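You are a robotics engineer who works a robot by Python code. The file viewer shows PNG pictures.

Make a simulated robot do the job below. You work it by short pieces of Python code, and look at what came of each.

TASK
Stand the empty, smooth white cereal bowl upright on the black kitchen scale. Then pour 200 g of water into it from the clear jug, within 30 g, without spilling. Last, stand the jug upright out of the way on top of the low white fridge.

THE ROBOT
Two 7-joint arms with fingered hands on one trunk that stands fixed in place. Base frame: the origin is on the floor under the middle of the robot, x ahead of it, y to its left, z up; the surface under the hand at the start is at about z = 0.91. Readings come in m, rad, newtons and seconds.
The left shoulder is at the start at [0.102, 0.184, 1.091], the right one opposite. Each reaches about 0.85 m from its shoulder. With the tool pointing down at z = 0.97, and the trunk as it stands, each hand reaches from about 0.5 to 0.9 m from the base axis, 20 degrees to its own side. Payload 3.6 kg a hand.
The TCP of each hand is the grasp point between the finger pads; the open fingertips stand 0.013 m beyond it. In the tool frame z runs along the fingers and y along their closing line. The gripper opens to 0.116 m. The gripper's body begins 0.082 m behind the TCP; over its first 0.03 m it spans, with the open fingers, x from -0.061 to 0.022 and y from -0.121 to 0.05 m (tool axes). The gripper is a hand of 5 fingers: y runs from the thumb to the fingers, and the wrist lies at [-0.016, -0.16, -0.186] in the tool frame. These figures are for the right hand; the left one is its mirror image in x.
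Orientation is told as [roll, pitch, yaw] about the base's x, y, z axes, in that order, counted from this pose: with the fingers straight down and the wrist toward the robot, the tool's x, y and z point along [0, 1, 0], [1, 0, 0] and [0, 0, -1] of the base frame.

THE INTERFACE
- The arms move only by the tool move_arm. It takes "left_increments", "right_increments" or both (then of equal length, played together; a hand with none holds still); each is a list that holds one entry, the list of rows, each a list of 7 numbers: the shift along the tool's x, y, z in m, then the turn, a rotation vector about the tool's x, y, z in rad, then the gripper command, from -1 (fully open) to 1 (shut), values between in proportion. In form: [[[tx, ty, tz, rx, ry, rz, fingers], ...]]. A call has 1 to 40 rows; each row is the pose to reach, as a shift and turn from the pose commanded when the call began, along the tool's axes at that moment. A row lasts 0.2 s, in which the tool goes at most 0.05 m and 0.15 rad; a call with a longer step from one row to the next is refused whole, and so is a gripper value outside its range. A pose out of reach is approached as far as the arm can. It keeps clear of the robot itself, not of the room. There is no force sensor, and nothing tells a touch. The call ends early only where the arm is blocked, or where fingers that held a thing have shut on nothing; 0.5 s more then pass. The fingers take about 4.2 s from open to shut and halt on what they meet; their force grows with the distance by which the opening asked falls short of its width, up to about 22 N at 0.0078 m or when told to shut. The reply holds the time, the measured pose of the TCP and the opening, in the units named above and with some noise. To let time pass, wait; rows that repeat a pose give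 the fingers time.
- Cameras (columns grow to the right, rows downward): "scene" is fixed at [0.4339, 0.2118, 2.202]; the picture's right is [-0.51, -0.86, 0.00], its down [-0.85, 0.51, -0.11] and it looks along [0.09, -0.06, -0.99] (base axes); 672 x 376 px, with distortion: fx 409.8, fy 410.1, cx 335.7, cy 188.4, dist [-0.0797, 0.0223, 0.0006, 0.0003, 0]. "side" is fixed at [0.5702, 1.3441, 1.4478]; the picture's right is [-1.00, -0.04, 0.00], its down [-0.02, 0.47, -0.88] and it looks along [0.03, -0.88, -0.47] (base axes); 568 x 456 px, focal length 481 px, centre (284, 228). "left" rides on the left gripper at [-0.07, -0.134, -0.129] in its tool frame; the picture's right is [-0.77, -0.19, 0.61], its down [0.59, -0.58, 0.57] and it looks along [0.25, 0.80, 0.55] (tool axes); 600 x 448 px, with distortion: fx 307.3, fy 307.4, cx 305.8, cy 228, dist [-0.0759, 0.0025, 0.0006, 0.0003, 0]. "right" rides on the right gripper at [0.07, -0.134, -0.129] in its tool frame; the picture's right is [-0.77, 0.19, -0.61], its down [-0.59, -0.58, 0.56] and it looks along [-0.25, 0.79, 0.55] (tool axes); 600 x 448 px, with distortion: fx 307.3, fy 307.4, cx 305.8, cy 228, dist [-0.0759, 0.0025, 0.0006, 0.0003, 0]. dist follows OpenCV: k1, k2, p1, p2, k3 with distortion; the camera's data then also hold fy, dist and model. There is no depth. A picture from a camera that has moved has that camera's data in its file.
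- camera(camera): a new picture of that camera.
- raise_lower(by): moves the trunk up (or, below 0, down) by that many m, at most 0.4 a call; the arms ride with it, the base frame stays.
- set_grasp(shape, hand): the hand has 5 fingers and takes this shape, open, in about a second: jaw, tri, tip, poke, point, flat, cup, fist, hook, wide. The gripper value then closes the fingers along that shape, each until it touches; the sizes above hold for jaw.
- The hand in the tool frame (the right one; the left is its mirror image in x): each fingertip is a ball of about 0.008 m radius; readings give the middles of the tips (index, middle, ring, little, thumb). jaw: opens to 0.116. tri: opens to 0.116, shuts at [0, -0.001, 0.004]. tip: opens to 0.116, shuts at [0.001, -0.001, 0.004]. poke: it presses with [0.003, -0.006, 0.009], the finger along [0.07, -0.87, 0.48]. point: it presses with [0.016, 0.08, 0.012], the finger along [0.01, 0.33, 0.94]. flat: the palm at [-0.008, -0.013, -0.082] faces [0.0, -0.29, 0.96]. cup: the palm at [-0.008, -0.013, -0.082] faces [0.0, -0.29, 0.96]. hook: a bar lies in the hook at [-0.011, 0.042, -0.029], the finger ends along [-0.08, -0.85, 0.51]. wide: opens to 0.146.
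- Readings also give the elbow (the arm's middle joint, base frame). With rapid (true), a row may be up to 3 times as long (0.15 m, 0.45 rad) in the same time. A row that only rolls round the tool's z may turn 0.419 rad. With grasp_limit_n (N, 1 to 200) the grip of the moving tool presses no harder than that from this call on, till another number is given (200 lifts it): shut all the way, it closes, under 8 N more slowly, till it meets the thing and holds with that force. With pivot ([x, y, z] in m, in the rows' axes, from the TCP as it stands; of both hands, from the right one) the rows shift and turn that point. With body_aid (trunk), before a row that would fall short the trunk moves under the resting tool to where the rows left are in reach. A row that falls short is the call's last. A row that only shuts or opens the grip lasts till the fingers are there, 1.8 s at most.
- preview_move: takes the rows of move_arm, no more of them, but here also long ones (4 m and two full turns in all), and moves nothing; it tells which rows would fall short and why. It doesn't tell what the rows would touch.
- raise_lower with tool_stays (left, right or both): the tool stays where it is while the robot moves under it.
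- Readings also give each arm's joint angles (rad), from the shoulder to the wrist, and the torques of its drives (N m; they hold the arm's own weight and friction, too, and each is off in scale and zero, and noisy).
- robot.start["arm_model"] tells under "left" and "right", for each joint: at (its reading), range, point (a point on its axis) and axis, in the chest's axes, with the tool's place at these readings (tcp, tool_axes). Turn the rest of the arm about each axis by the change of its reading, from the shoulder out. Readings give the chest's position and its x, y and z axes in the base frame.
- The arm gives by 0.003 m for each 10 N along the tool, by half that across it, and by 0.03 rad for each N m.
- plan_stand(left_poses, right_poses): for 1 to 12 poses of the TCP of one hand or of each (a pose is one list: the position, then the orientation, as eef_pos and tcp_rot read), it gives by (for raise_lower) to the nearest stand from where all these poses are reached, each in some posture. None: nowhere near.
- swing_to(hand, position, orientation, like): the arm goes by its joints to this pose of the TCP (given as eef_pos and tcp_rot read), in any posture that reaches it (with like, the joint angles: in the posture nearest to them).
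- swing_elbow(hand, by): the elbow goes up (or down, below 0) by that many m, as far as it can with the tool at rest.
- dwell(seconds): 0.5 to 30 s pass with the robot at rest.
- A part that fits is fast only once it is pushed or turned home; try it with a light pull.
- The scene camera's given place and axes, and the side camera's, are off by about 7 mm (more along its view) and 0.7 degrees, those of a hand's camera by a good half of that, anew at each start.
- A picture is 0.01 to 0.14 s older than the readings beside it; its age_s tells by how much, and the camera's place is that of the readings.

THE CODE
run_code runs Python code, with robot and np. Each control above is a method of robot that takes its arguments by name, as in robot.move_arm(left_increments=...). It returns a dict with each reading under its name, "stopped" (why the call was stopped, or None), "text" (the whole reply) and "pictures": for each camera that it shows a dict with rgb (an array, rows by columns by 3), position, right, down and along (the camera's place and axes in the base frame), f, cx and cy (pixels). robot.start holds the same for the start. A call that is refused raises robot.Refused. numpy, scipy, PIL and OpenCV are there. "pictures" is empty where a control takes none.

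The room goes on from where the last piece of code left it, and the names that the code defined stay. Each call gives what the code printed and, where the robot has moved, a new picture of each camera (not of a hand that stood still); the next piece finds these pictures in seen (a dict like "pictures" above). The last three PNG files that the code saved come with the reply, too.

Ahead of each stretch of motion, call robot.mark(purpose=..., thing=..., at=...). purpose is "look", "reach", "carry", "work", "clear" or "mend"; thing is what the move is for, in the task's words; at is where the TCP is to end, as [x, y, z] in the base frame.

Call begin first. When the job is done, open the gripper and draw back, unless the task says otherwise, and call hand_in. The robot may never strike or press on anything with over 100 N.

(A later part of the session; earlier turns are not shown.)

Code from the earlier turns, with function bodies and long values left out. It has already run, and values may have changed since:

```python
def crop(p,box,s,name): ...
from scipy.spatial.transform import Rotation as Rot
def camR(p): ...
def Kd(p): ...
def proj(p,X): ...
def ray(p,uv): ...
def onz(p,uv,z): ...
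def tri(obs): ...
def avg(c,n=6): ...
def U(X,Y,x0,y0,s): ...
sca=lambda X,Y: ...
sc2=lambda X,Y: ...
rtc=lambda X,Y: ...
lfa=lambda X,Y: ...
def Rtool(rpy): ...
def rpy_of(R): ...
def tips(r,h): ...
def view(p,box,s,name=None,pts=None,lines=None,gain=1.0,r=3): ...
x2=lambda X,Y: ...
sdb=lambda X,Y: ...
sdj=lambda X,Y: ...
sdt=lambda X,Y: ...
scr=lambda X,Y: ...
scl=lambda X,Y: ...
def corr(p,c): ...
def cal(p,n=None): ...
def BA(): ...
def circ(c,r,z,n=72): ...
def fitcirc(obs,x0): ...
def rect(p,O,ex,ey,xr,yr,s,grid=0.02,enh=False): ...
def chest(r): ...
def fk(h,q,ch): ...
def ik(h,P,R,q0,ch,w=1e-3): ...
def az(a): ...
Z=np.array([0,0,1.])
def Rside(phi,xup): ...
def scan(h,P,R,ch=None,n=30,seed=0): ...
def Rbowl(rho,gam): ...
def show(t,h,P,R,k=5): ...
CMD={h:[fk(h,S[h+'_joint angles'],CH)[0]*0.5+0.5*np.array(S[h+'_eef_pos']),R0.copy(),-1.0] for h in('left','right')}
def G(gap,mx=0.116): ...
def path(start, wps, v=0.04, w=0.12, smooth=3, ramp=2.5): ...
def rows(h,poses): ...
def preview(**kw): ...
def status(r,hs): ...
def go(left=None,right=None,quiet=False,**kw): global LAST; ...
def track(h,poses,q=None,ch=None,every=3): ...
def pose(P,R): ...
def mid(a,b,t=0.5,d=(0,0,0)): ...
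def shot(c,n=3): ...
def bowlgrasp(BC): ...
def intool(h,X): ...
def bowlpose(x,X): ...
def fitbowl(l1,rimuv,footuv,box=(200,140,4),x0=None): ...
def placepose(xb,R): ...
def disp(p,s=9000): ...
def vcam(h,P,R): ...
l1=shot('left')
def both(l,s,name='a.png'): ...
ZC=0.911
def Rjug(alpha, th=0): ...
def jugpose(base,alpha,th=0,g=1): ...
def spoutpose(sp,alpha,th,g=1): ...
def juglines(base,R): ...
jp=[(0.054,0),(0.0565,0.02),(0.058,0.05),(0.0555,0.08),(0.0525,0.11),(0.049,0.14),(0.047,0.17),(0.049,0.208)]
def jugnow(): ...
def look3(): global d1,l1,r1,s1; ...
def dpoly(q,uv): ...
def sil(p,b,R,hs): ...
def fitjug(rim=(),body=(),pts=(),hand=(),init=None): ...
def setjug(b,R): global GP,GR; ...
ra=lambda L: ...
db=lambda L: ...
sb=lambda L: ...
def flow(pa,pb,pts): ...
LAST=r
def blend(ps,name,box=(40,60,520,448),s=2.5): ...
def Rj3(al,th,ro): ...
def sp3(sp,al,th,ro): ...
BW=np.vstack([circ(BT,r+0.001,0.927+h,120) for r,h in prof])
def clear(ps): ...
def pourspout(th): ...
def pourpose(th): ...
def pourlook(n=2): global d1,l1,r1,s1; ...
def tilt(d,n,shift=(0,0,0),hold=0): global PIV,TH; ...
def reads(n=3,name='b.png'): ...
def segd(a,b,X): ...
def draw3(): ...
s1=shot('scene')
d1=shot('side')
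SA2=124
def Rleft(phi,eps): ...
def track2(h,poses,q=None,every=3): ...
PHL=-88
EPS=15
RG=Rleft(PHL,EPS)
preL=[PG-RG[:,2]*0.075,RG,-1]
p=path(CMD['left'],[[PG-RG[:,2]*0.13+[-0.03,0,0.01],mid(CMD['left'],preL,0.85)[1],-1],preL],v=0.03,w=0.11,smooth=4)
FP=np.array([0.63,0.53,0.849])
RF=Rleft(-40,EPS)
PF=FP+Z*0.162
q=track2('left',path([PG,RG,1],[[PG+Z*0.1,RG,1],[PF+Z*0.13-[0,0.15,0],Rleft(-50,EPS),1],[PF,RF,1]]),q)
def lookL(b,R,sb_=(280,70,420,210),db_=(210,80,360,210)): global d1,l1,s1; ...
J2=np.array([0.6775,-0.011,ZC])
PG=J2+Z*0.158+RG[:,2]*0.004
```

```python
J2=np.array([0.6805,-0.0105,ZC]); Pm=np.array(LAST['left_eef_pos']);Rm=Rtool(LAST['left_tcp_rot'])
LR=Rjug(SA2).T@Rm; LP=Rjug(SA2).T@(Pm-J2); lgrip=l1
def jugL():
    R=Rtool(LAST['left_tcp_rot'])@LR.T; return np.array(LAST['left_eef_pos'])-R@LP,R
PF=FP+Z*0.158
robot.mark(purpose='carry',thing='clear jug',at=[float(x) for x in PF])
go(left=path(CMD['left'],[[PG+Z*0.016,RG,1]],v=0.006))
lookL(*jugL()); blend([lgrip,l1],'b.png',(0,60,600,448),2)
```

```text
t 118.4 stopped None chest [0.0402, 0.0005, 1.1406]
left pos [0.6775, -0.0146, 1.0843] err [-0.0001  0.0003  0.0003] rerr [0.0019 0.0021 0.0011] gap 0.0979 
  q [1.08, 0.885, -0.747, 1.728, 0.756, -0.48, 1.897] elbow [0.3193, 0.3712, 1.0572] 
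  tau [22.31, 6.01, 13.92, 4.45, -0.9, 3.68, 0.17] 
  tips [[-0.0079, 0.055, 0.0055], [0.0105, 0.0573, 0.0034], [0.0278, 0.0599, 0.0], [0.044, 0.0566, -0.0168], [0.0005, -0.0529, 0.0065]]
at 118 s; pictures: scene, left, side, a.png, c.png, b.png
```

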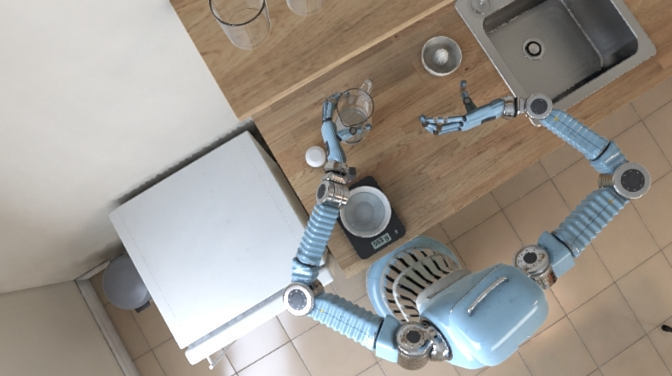

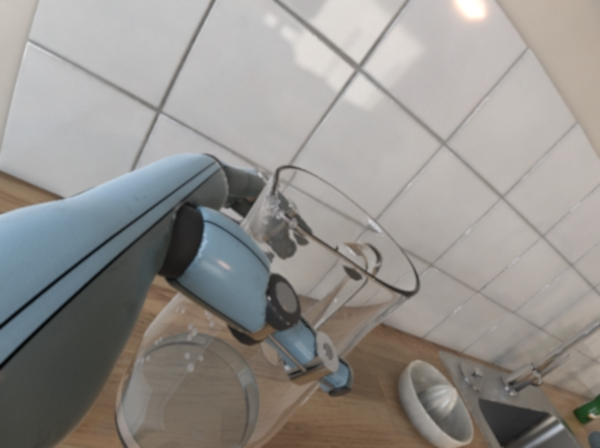

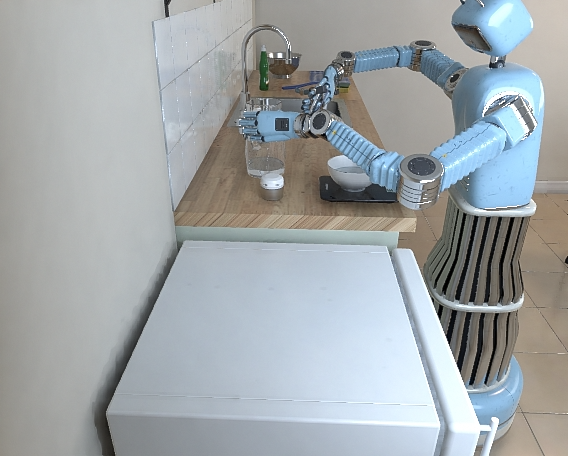

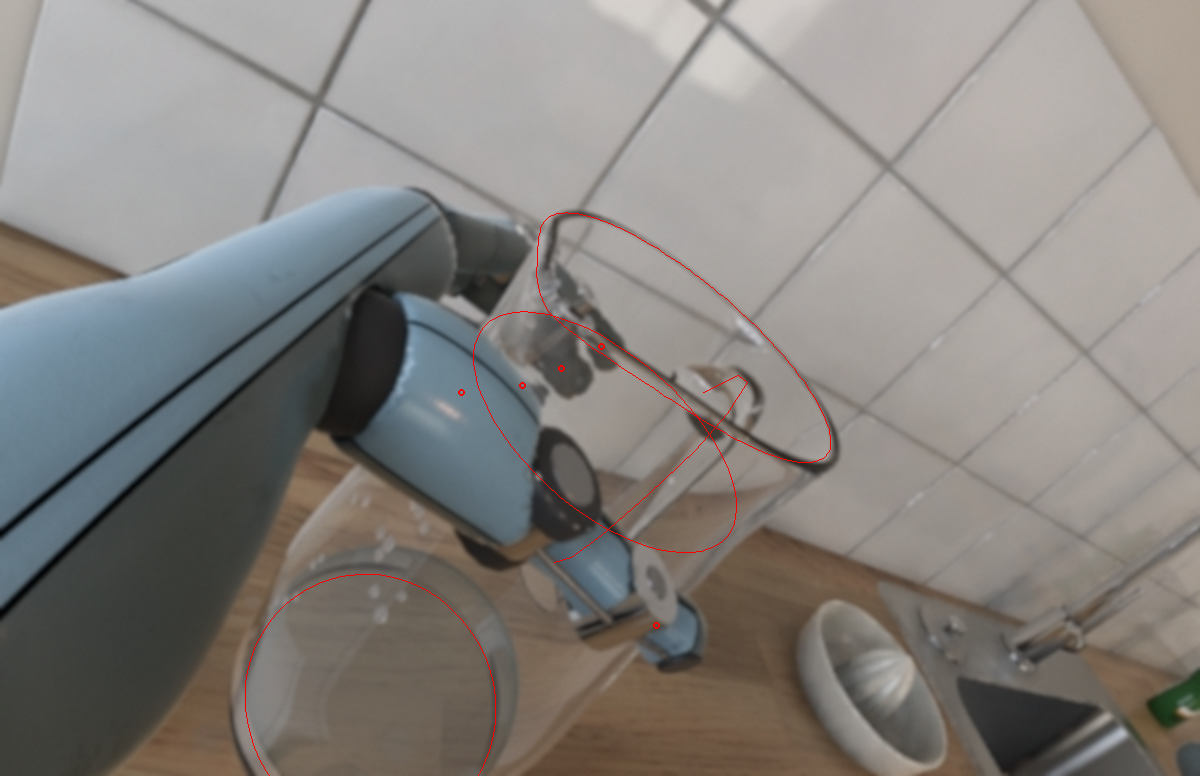

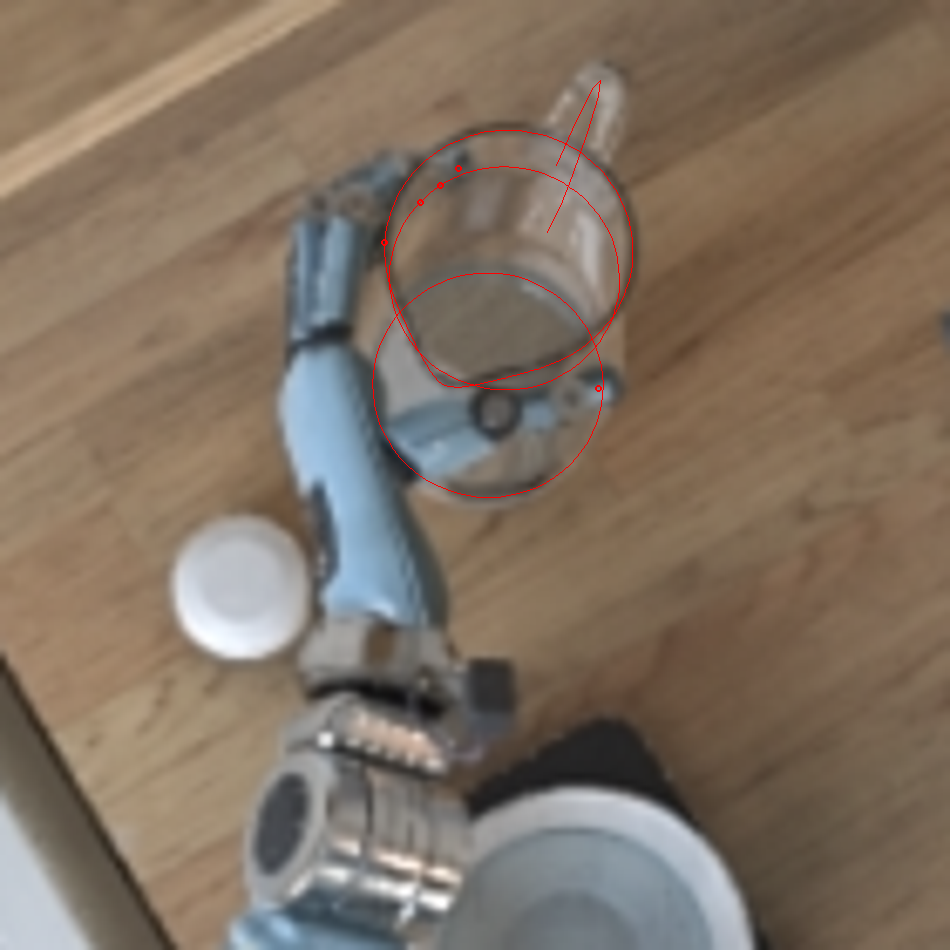

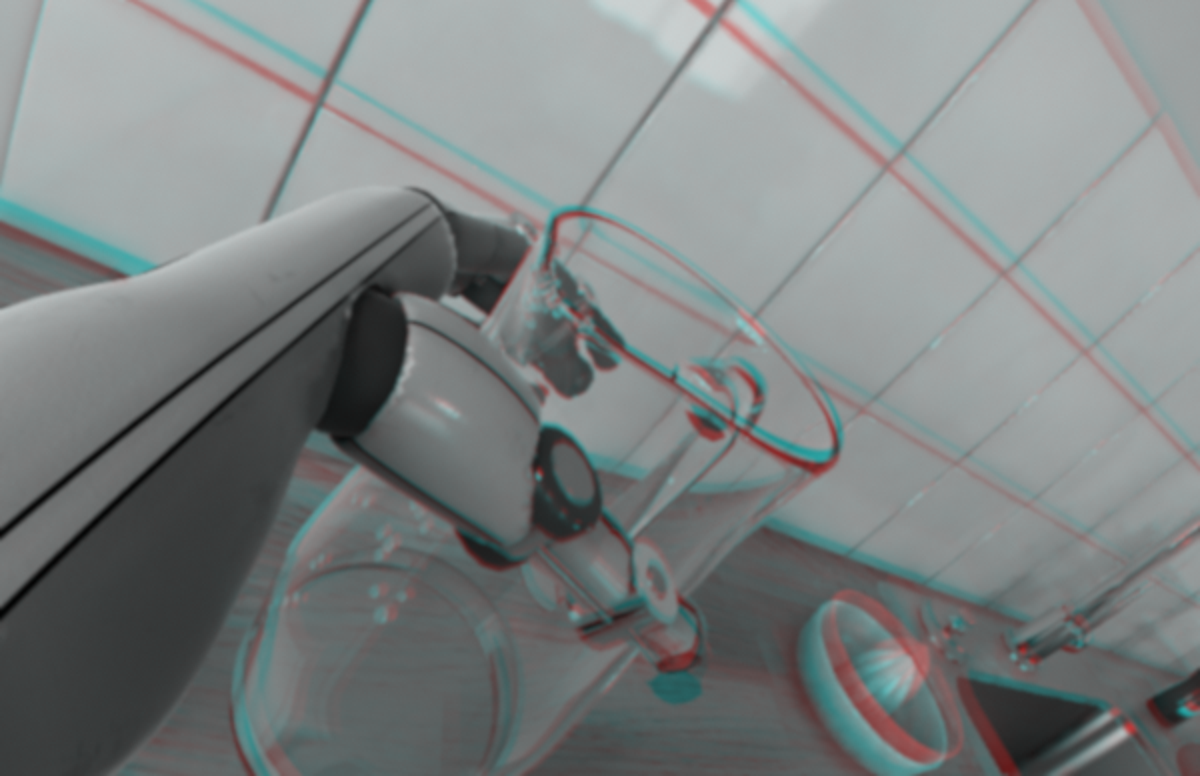

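```python
RF=Rleft(-45,EPS-1.5)
p=path(CMD['left'],[[PG+[0,0.005,0.098],RG,1],[np.array([0.655,0.31,PG[2]+0.098]),Rleft(-60,EPS-1),1],[PF+[0,-0.02,0.075],RF,1],[PF+Z*0.03,RF,1]],v=0.021,w=0.06,smooth=5,ramp=4)
print(len(p)); print([(round(x[0][1],2),round(x[0][2]-0.16,3)) for x in p]); track2('left',p,every=6)
t=preview(left=p)['text']; print(t)
if t.startswith('every'):
    go(left=p)
    llift=l1; lookL(*jugL(),sb_=(130,150,290,310),db_=(180,130,380,350))
```

```text
36
[(np.float64(-0.01), np.float64(0.929)), (np.float64(-0.01), np.float64(0.938)), (np.float64(-0.01), np.float64(0.951)), (np.float64(-0.01), np.float64(0.969)), (np.float64(-0.0), np.float64(0.983)), (np.float64(0.01), np.float64(0.994)), (np.float64(0.02), np.float64(1.001)), (np.float64(0.04), np.float64(1.005)), (np.float64(0.06), np.float64(1.006)), (np.float64(0.08), np.float64(1.006)), (np.float64(0.1), np.float64(1.006)), (np.float64(0.12), np.float64(1.006)), (np.float64(0.14), np.float64(1.006)), (np.float64(0.16), np.float64(1.006)), (np.float64(0.18), np.float64(1.006)), (np.float64(0.2), np.float64(1.006)), (np.float64(0.22), np.float64(1.006)), (np.float64(0.24), np.float64(1.006)), (np.float64(0.26), np.float64(1.006)), (np.float64(0.28), np.float64(1.004)), (np.float64(0.3), np.float64(1.001)), (np.float64(0.32), np.float64(0.997)), (np.float64(0.34), np.float64(0.991)), (np.float64(0.36), np.float64(0.984)), (np.float64(0.38), np.float64(0.976)), (np.float64(0.4), np.float64(0.968)), (np.float64(0.42), np.float64(0.96)), (np.float64(0.44), np.float64(0.953)), (np.float64(0.46), np.float64(0.945)), (np.float64(0.47), np.float64(0.936)), (np.float64(0.49), np.float64(0.925)), (np.float64(0.51), np.float64(0.913)), (np.float64(0.52), np.float64(0.902)), (np.float64(0.52), np.float64(0.89)),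 (np.float64(0.53), np.float64(0.881)), (np.float64(0.53), np.float64(0.877))]
0 [ 1.09  0.89 -0.74  1.73  0.77 -0.48  1.89] el [0.32 0.37 1.06] wr [0.51 0.16 1.12] tcp [ 0.68 -0.01  1.09] 0.0 bowl 0.121
6 [ 1.17  0.99 -0.66  1.78  0.92 -0.6   1.87] el [0.31 0.39 1.1 ] wr [0.5  0.19 1.19] tcp [0.68 0.02 1.16] 0.0 bowl 0.187
12 [ 0.91  1.15 -0.38  1.88  0.92 -0.67  1.86] el [0.26 0.44 1.08] wr [0.46 0.28 1.2 ] tcp [0.67 0.14 1.17] 0.0 bowl 0.224
18 [ 0.64  1.28 -0.12  1.88  0.97 -0.65  1.83] el [0.19 0.47 1.08] wr [0.43 0.36 1.2 ] tcp [0.66 0.26 1.17] 0.0 bowl 0.273
24 [ 0.34  1.35  0.09  1.78  1.01 -0.52  1.77] el [0.14 0.49 1.08] wr [0.41 0.44 1.17] tcp [0.65 0.38 1.14] 0.0 bowl 0.316
30 [ 0.15  1.3   0.2   1.6   1.14 -0.38  1.55] el [0.11 0.49 1.06] wr [0.39 0.52 1.11] tcp [0.63 0.49 1.08] 0.0 bowl 0.362
35 [ 0.14  1.24  0.16  1.46  1.39 -0.28  1.22] el [0.1  0.49 1.04] wr [0.39 0.55 1.06] tcp [0.63 0.53 1.04] 0.0 bowl 0.378
every row is in reach
left fingertips at the last pose, as now bent (base frame): [[0.674, 0.564, 1.044], [0.671, 0.569, 1.026], [0.668, 0.577, 1.01], [0.651, 0.589, 0.998], [0.597, 0.489, 1.036]]
t 126.7 stopped None chest [0.0396, 0.0011, 1.1408]
left pos [0.6297, 0.5302, 1.0369] err [-0.0003  0.0002 -0.0001] rerr [0.0044 0.0044 0.0036] gap 0.0983 
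  q [0.134, 1.496, -0.136, 1.468, 0.709, -0.023, 2.19] elbow [0.1035, 0.5025, 1.1068] 
  tau [13.38, 19.08, 14.36, 1.07, 0.08, 2.87, 0.1] 
  tips [[-0.0081, 0.0566, 0.004], [0.0107, 0.0586, 0.0039], [0.0284, 0.062, -0.0009], [0.0453, 0.059, -0.0164], [-0.0011, -0.0559, 0.0063]]
at 127 s; pictures: scene, left, side, a.png, b.png, c.png
```

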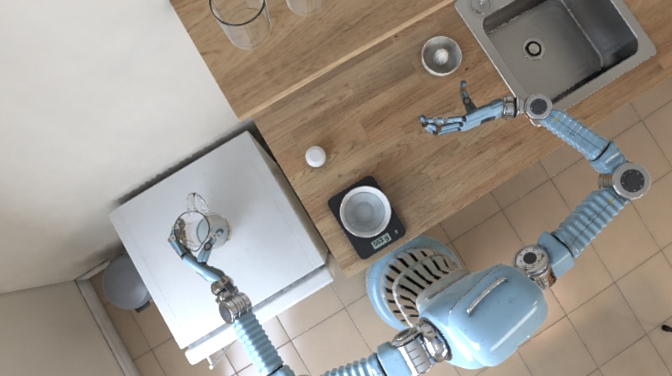

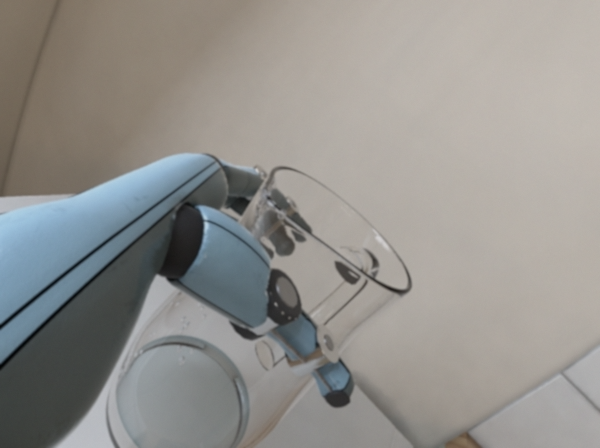

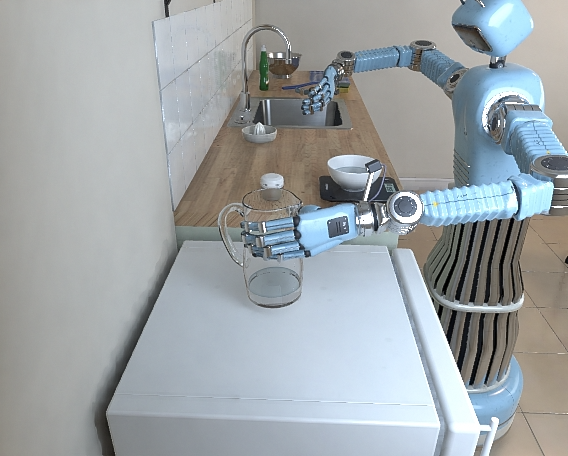

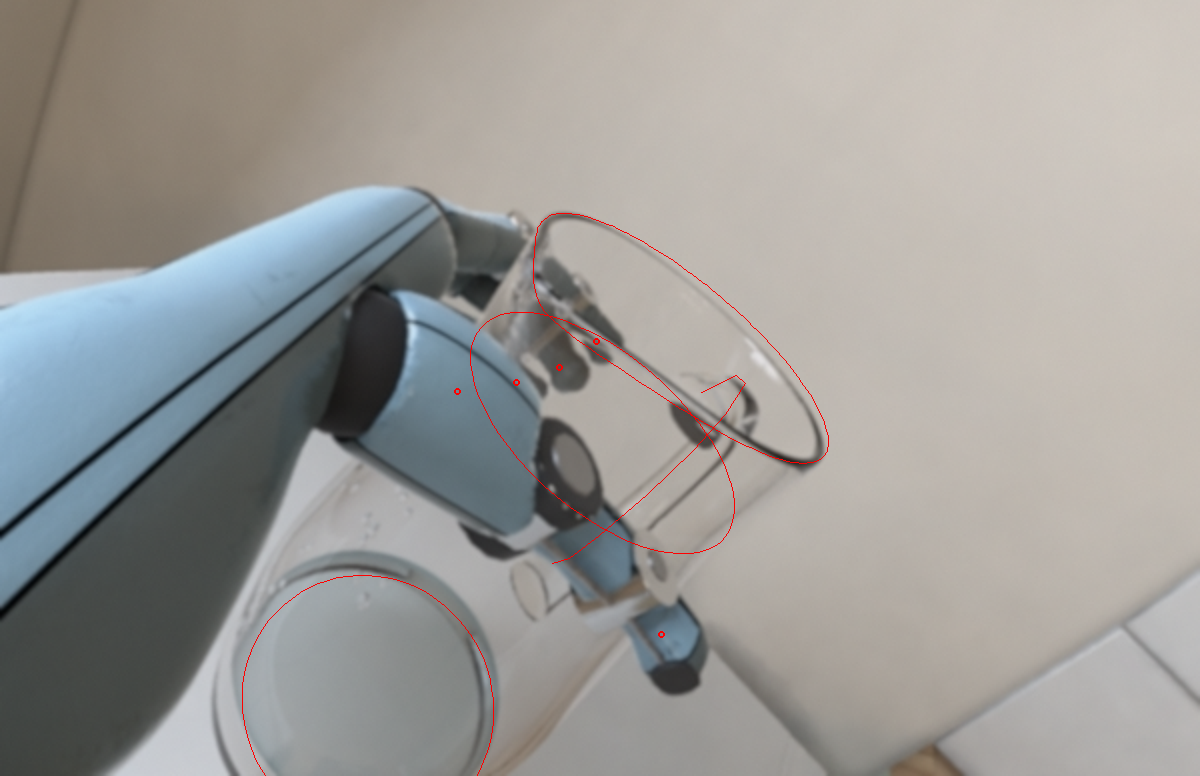

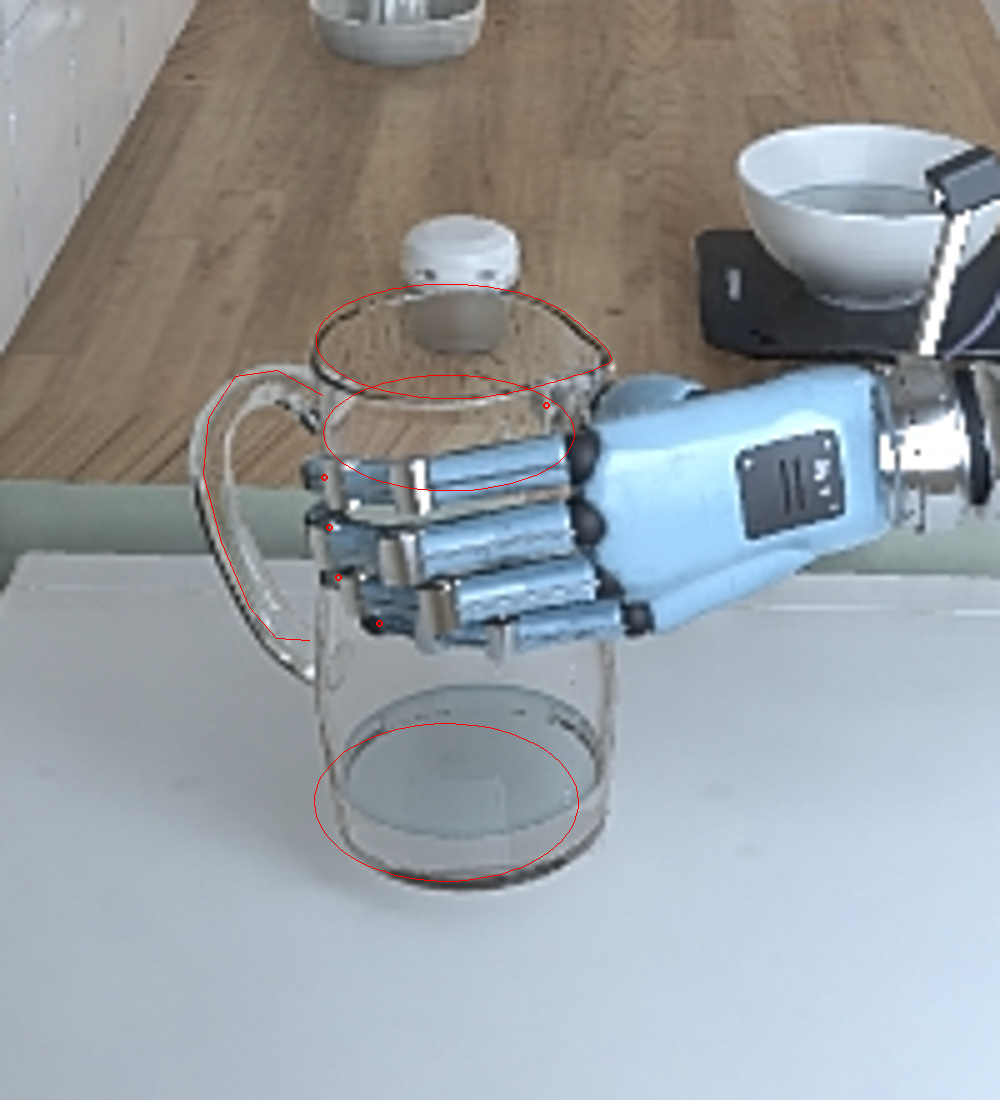

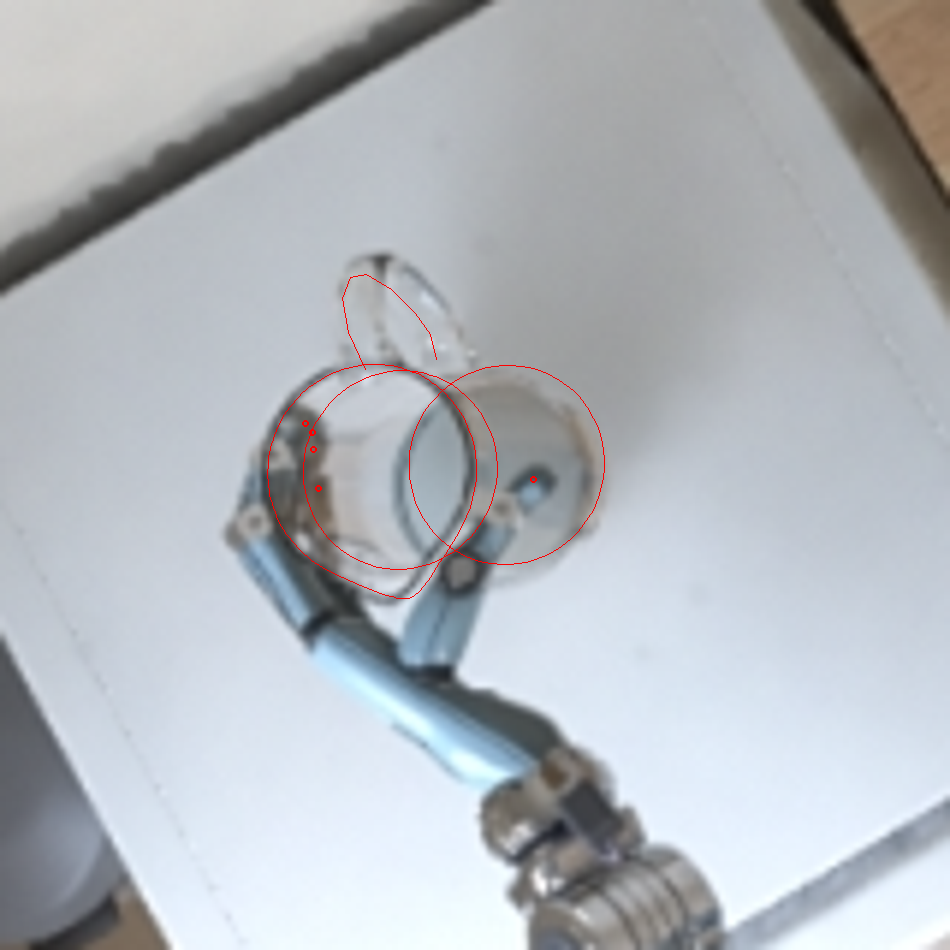

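```python
RF2=Rleft(-45,EPS-2.5); PF2=PF+Z*0.001
go(left=path(CMD['left'],[[PF2,RF2,1]],v=0.005,ramp=3))
lookL(*jugL(),sb_=(130,150,290,310),db_=(180,130,380,350))
```

```text
t 129.0 stopped None chest [0.0384, -0.0023, 1.1403]
left pos [0.6278, 0.5308, 1.0139] err [-0.0022  0.0008  0.0059] rerr [ 0.0075 -0.0038  0.0046] gap 0.0973 
  q [0.136, 1.407, -0.126, 1.438, 0.674, 0.005, 2.145] elbow [0.105, 0.4976, 1.0835] 
  tau [7.68, 14.56, 8.02, 2.19, -0.07, 1.34, -0.12] 
  tips [[-0.0092, 0.0532, 0.0059], [0.0087, 0.0557, 0.005], [0.028, 0.0601, 0.0003], [0.0441, 0.0575, -0.0159], [-0.0009, -0.0524, 0.0064]]
at 129 s; pictures: scene, left, side, a.png, b.png, c.png
```

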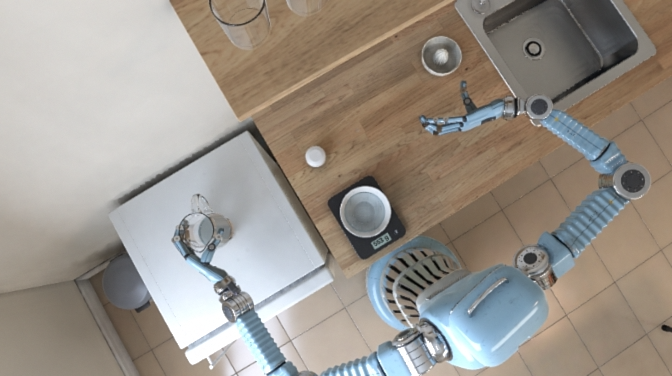

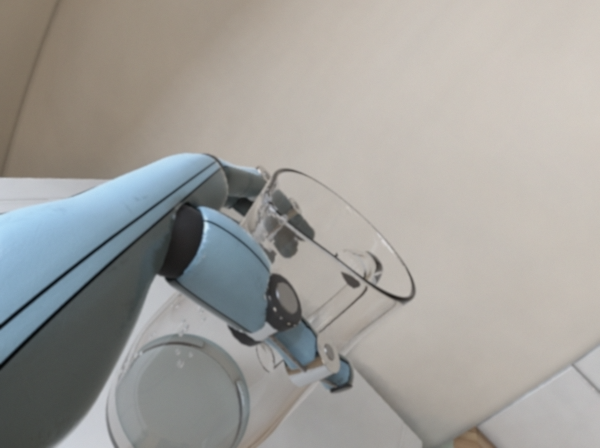

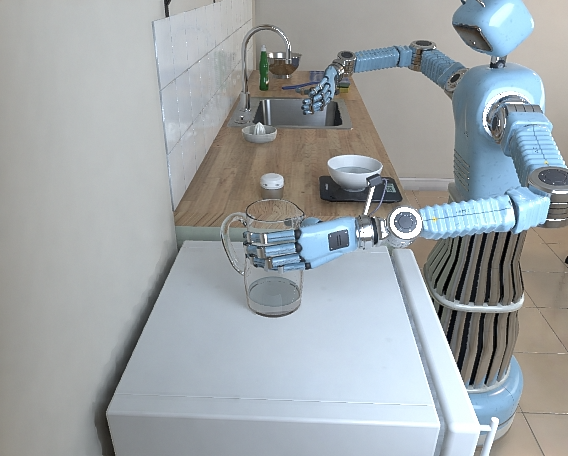

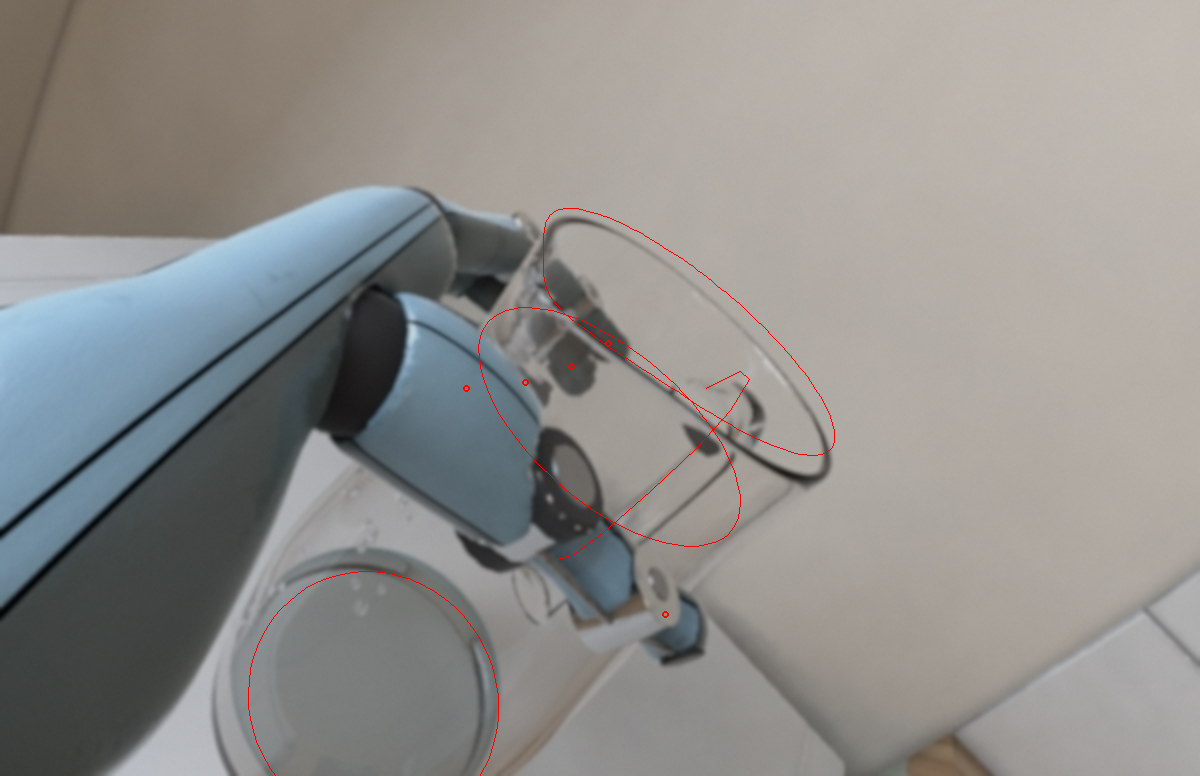

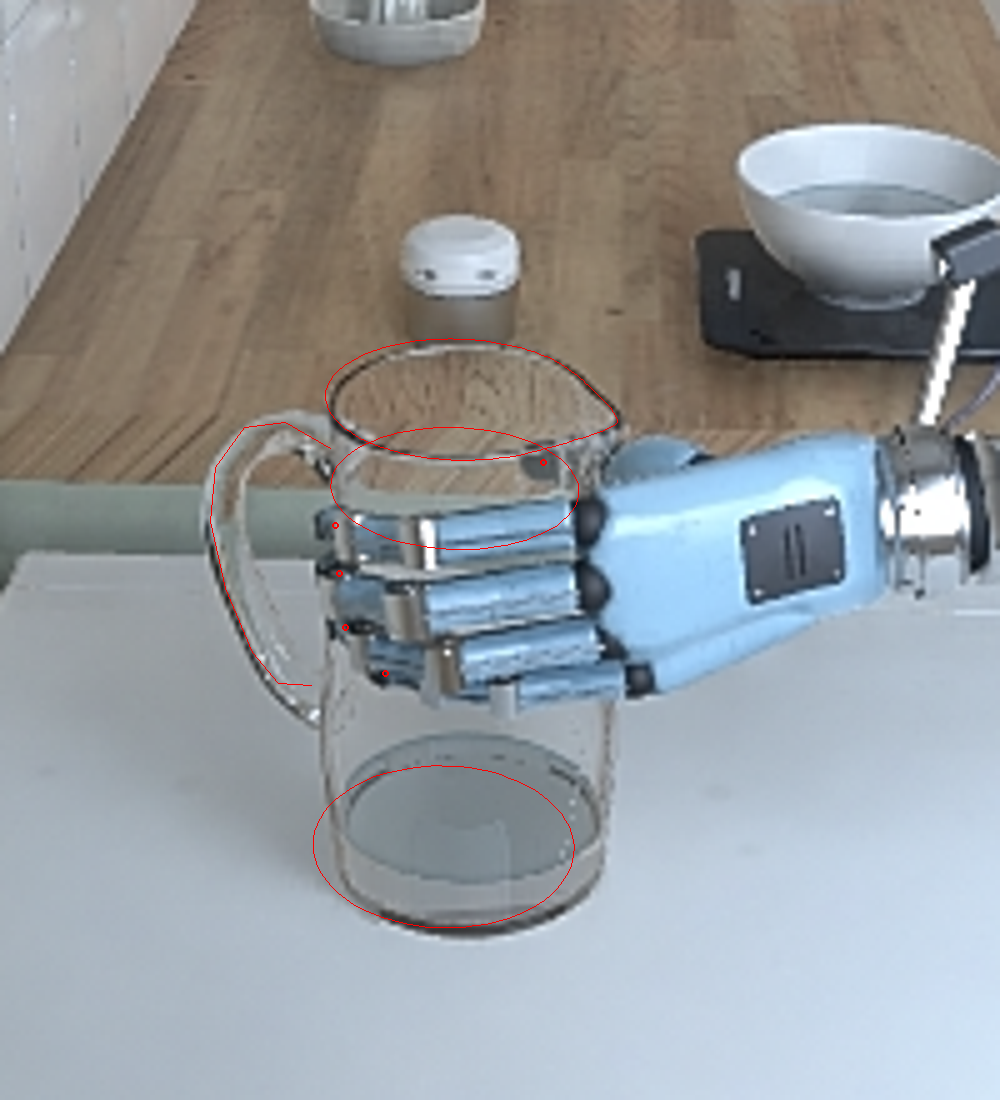

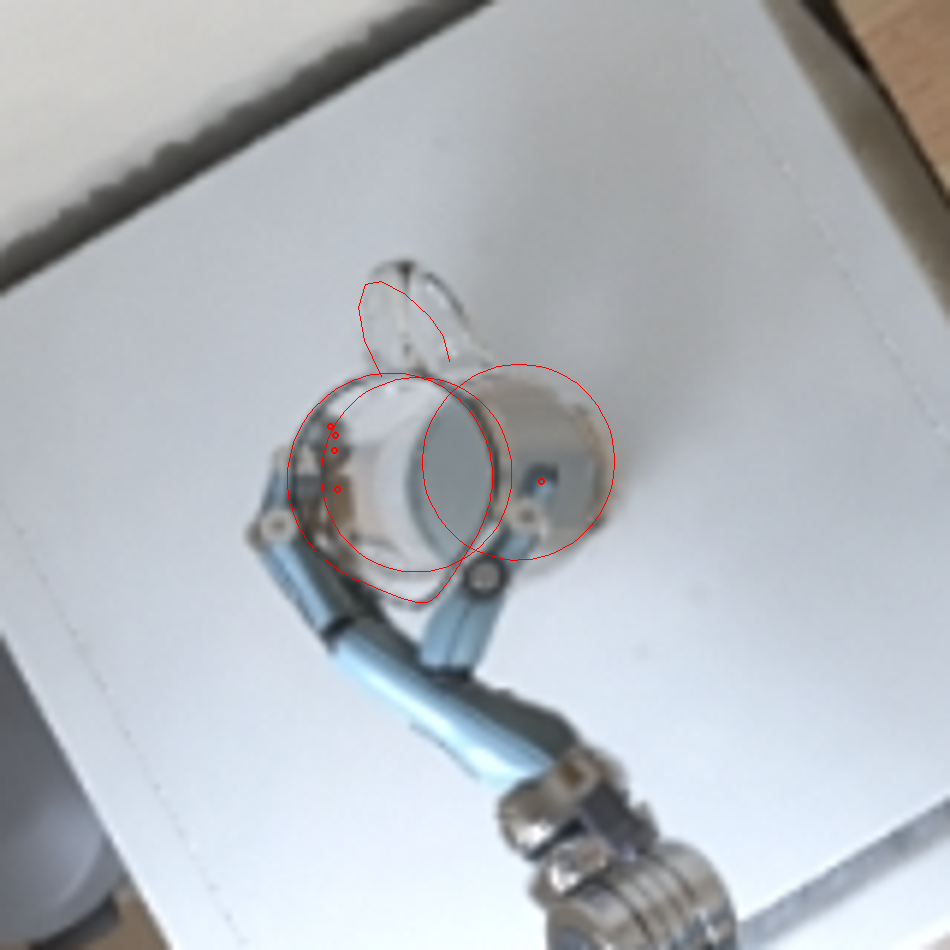

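```python
P3=PF2+[-0.001,0,0.003]; PE=P3-az(-45)*0.17+[-0.02,-0.02,0.08]
robot.mark(purpose='clear',thing='clear jug',at=[float(x) for x in PE])
go(left=[[P3,RF2,G(0.105)],[P3,RF2,-1.0]],quiet=True); print(LAST['left_finger_gap'],LAST['left_fingertips'])
p=path(CMD['left'],[[P3-az(-45)*0.085+Z*0.012,RF2,-1],[PE,RF2,-1]],v=0.02,smooth=2,ramp=3)
t=preview(left=p)['text']; print(t)
if LAST['left_finger_gap']>0.112 and t.startswith('every'): go(left=p)
s1=shot('scene',5);d1=shot('side',3)
disp(s1,7000).save('a.png')
view(d1,(170,80,430,350),4,'b.png',lines=[circ([0.622,0.533],r,0.85+h) for r,h in(jp[0],jp[-1])]); view(s1,(150,20,490,290),3.5,'c.png');
```

```text
0.1161 [[-0.0085, 0.0663, 0.0052], [0.0108, 0.0654, 0.0049], [0.027, 0.0668, -0.0013], [0.0442, 0.0656, -0.0201], [0.0003, -0.0671, 0.0043]]
every row is in reach
left fingertips at the last pose, as now bent (base frame): [[0.54, 0.672, 1.099], [0.537, 0.675, 1.08], [0.531, 0.682, 1.065], [0.515, 0.697, 1.052], [0.444, 0.58, 1.09]]
t 134.5 stopped None chest [0.0378, -0.0005, 1.1446]
left pos [0.489, 0.6301, 1.0902] err [ 0.0002 -0.0001 -0.0008] rerr [0.004  0.0012 0.0016] gap 0.1161 
  q [-0.988, 1.613, 0.705, 1.377, 0.609, 0.419, 2.531] elbow [0.0073, 0.4956, 1.1955] 
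  tau [2.98, 6.14, 8.03, -1.49, 0.66, 0.59, -0.19] 
  tips [[-0.0085, 0.0663, 0.0052], [0.0108, 0.0654, 0.0049], [0.027, 0.0668, -0.0013], [0.0442, 0.0656, -0.0201], [0.0003, -0.0671, 0.0043]]
at 135 s; pictures: scene, left, side, a.png, b.png, c.png
```

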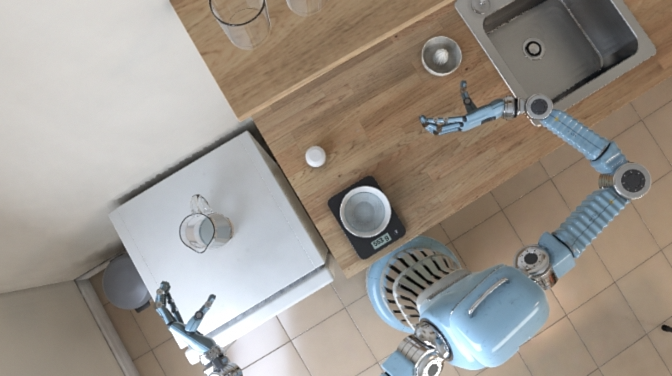

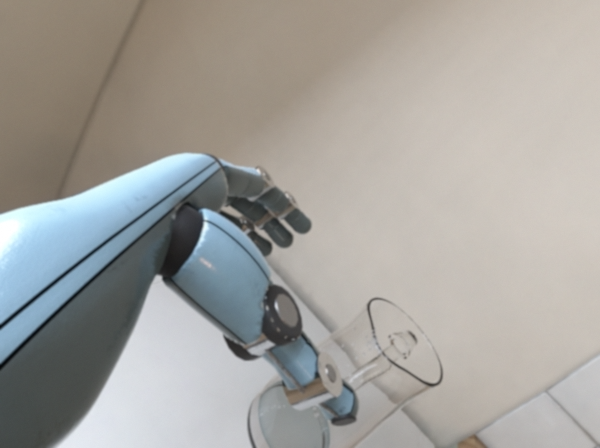

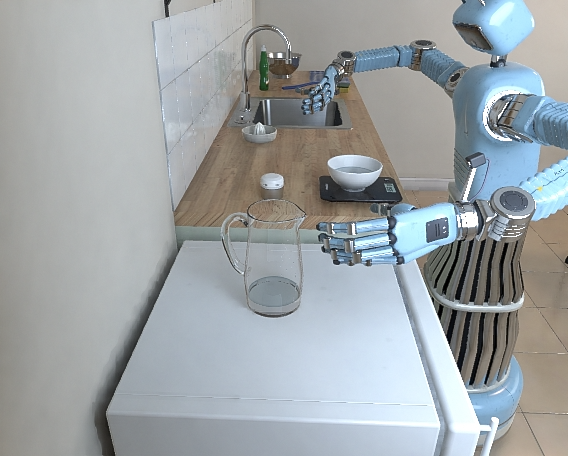

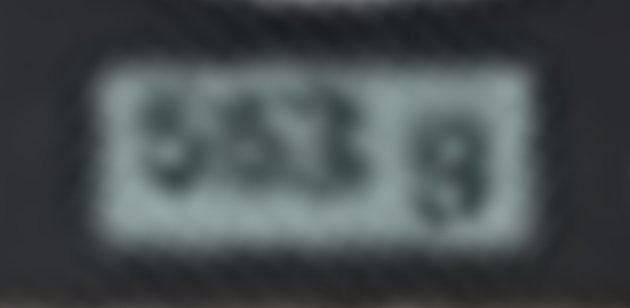

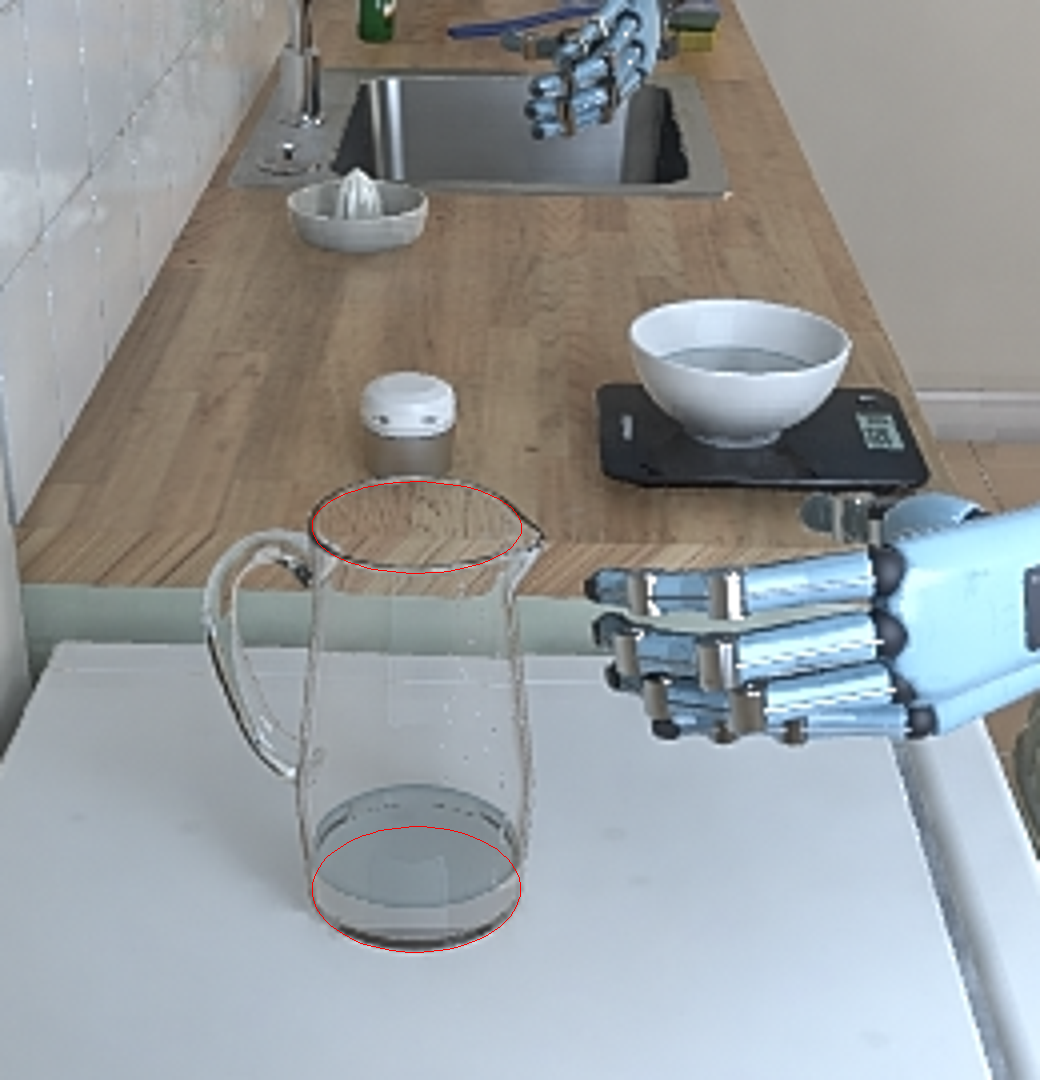

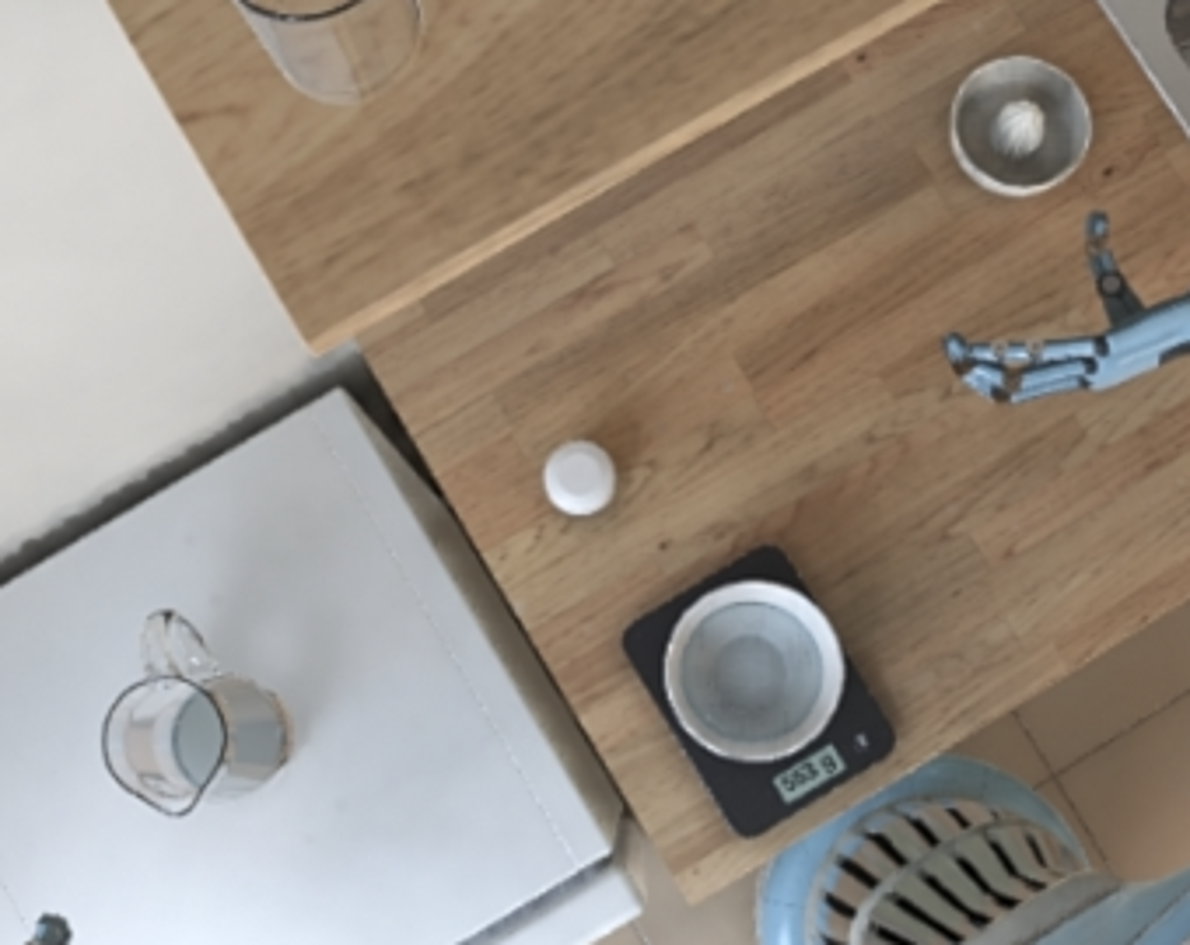

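Request:
hand_in()

```text
Handed in.
```

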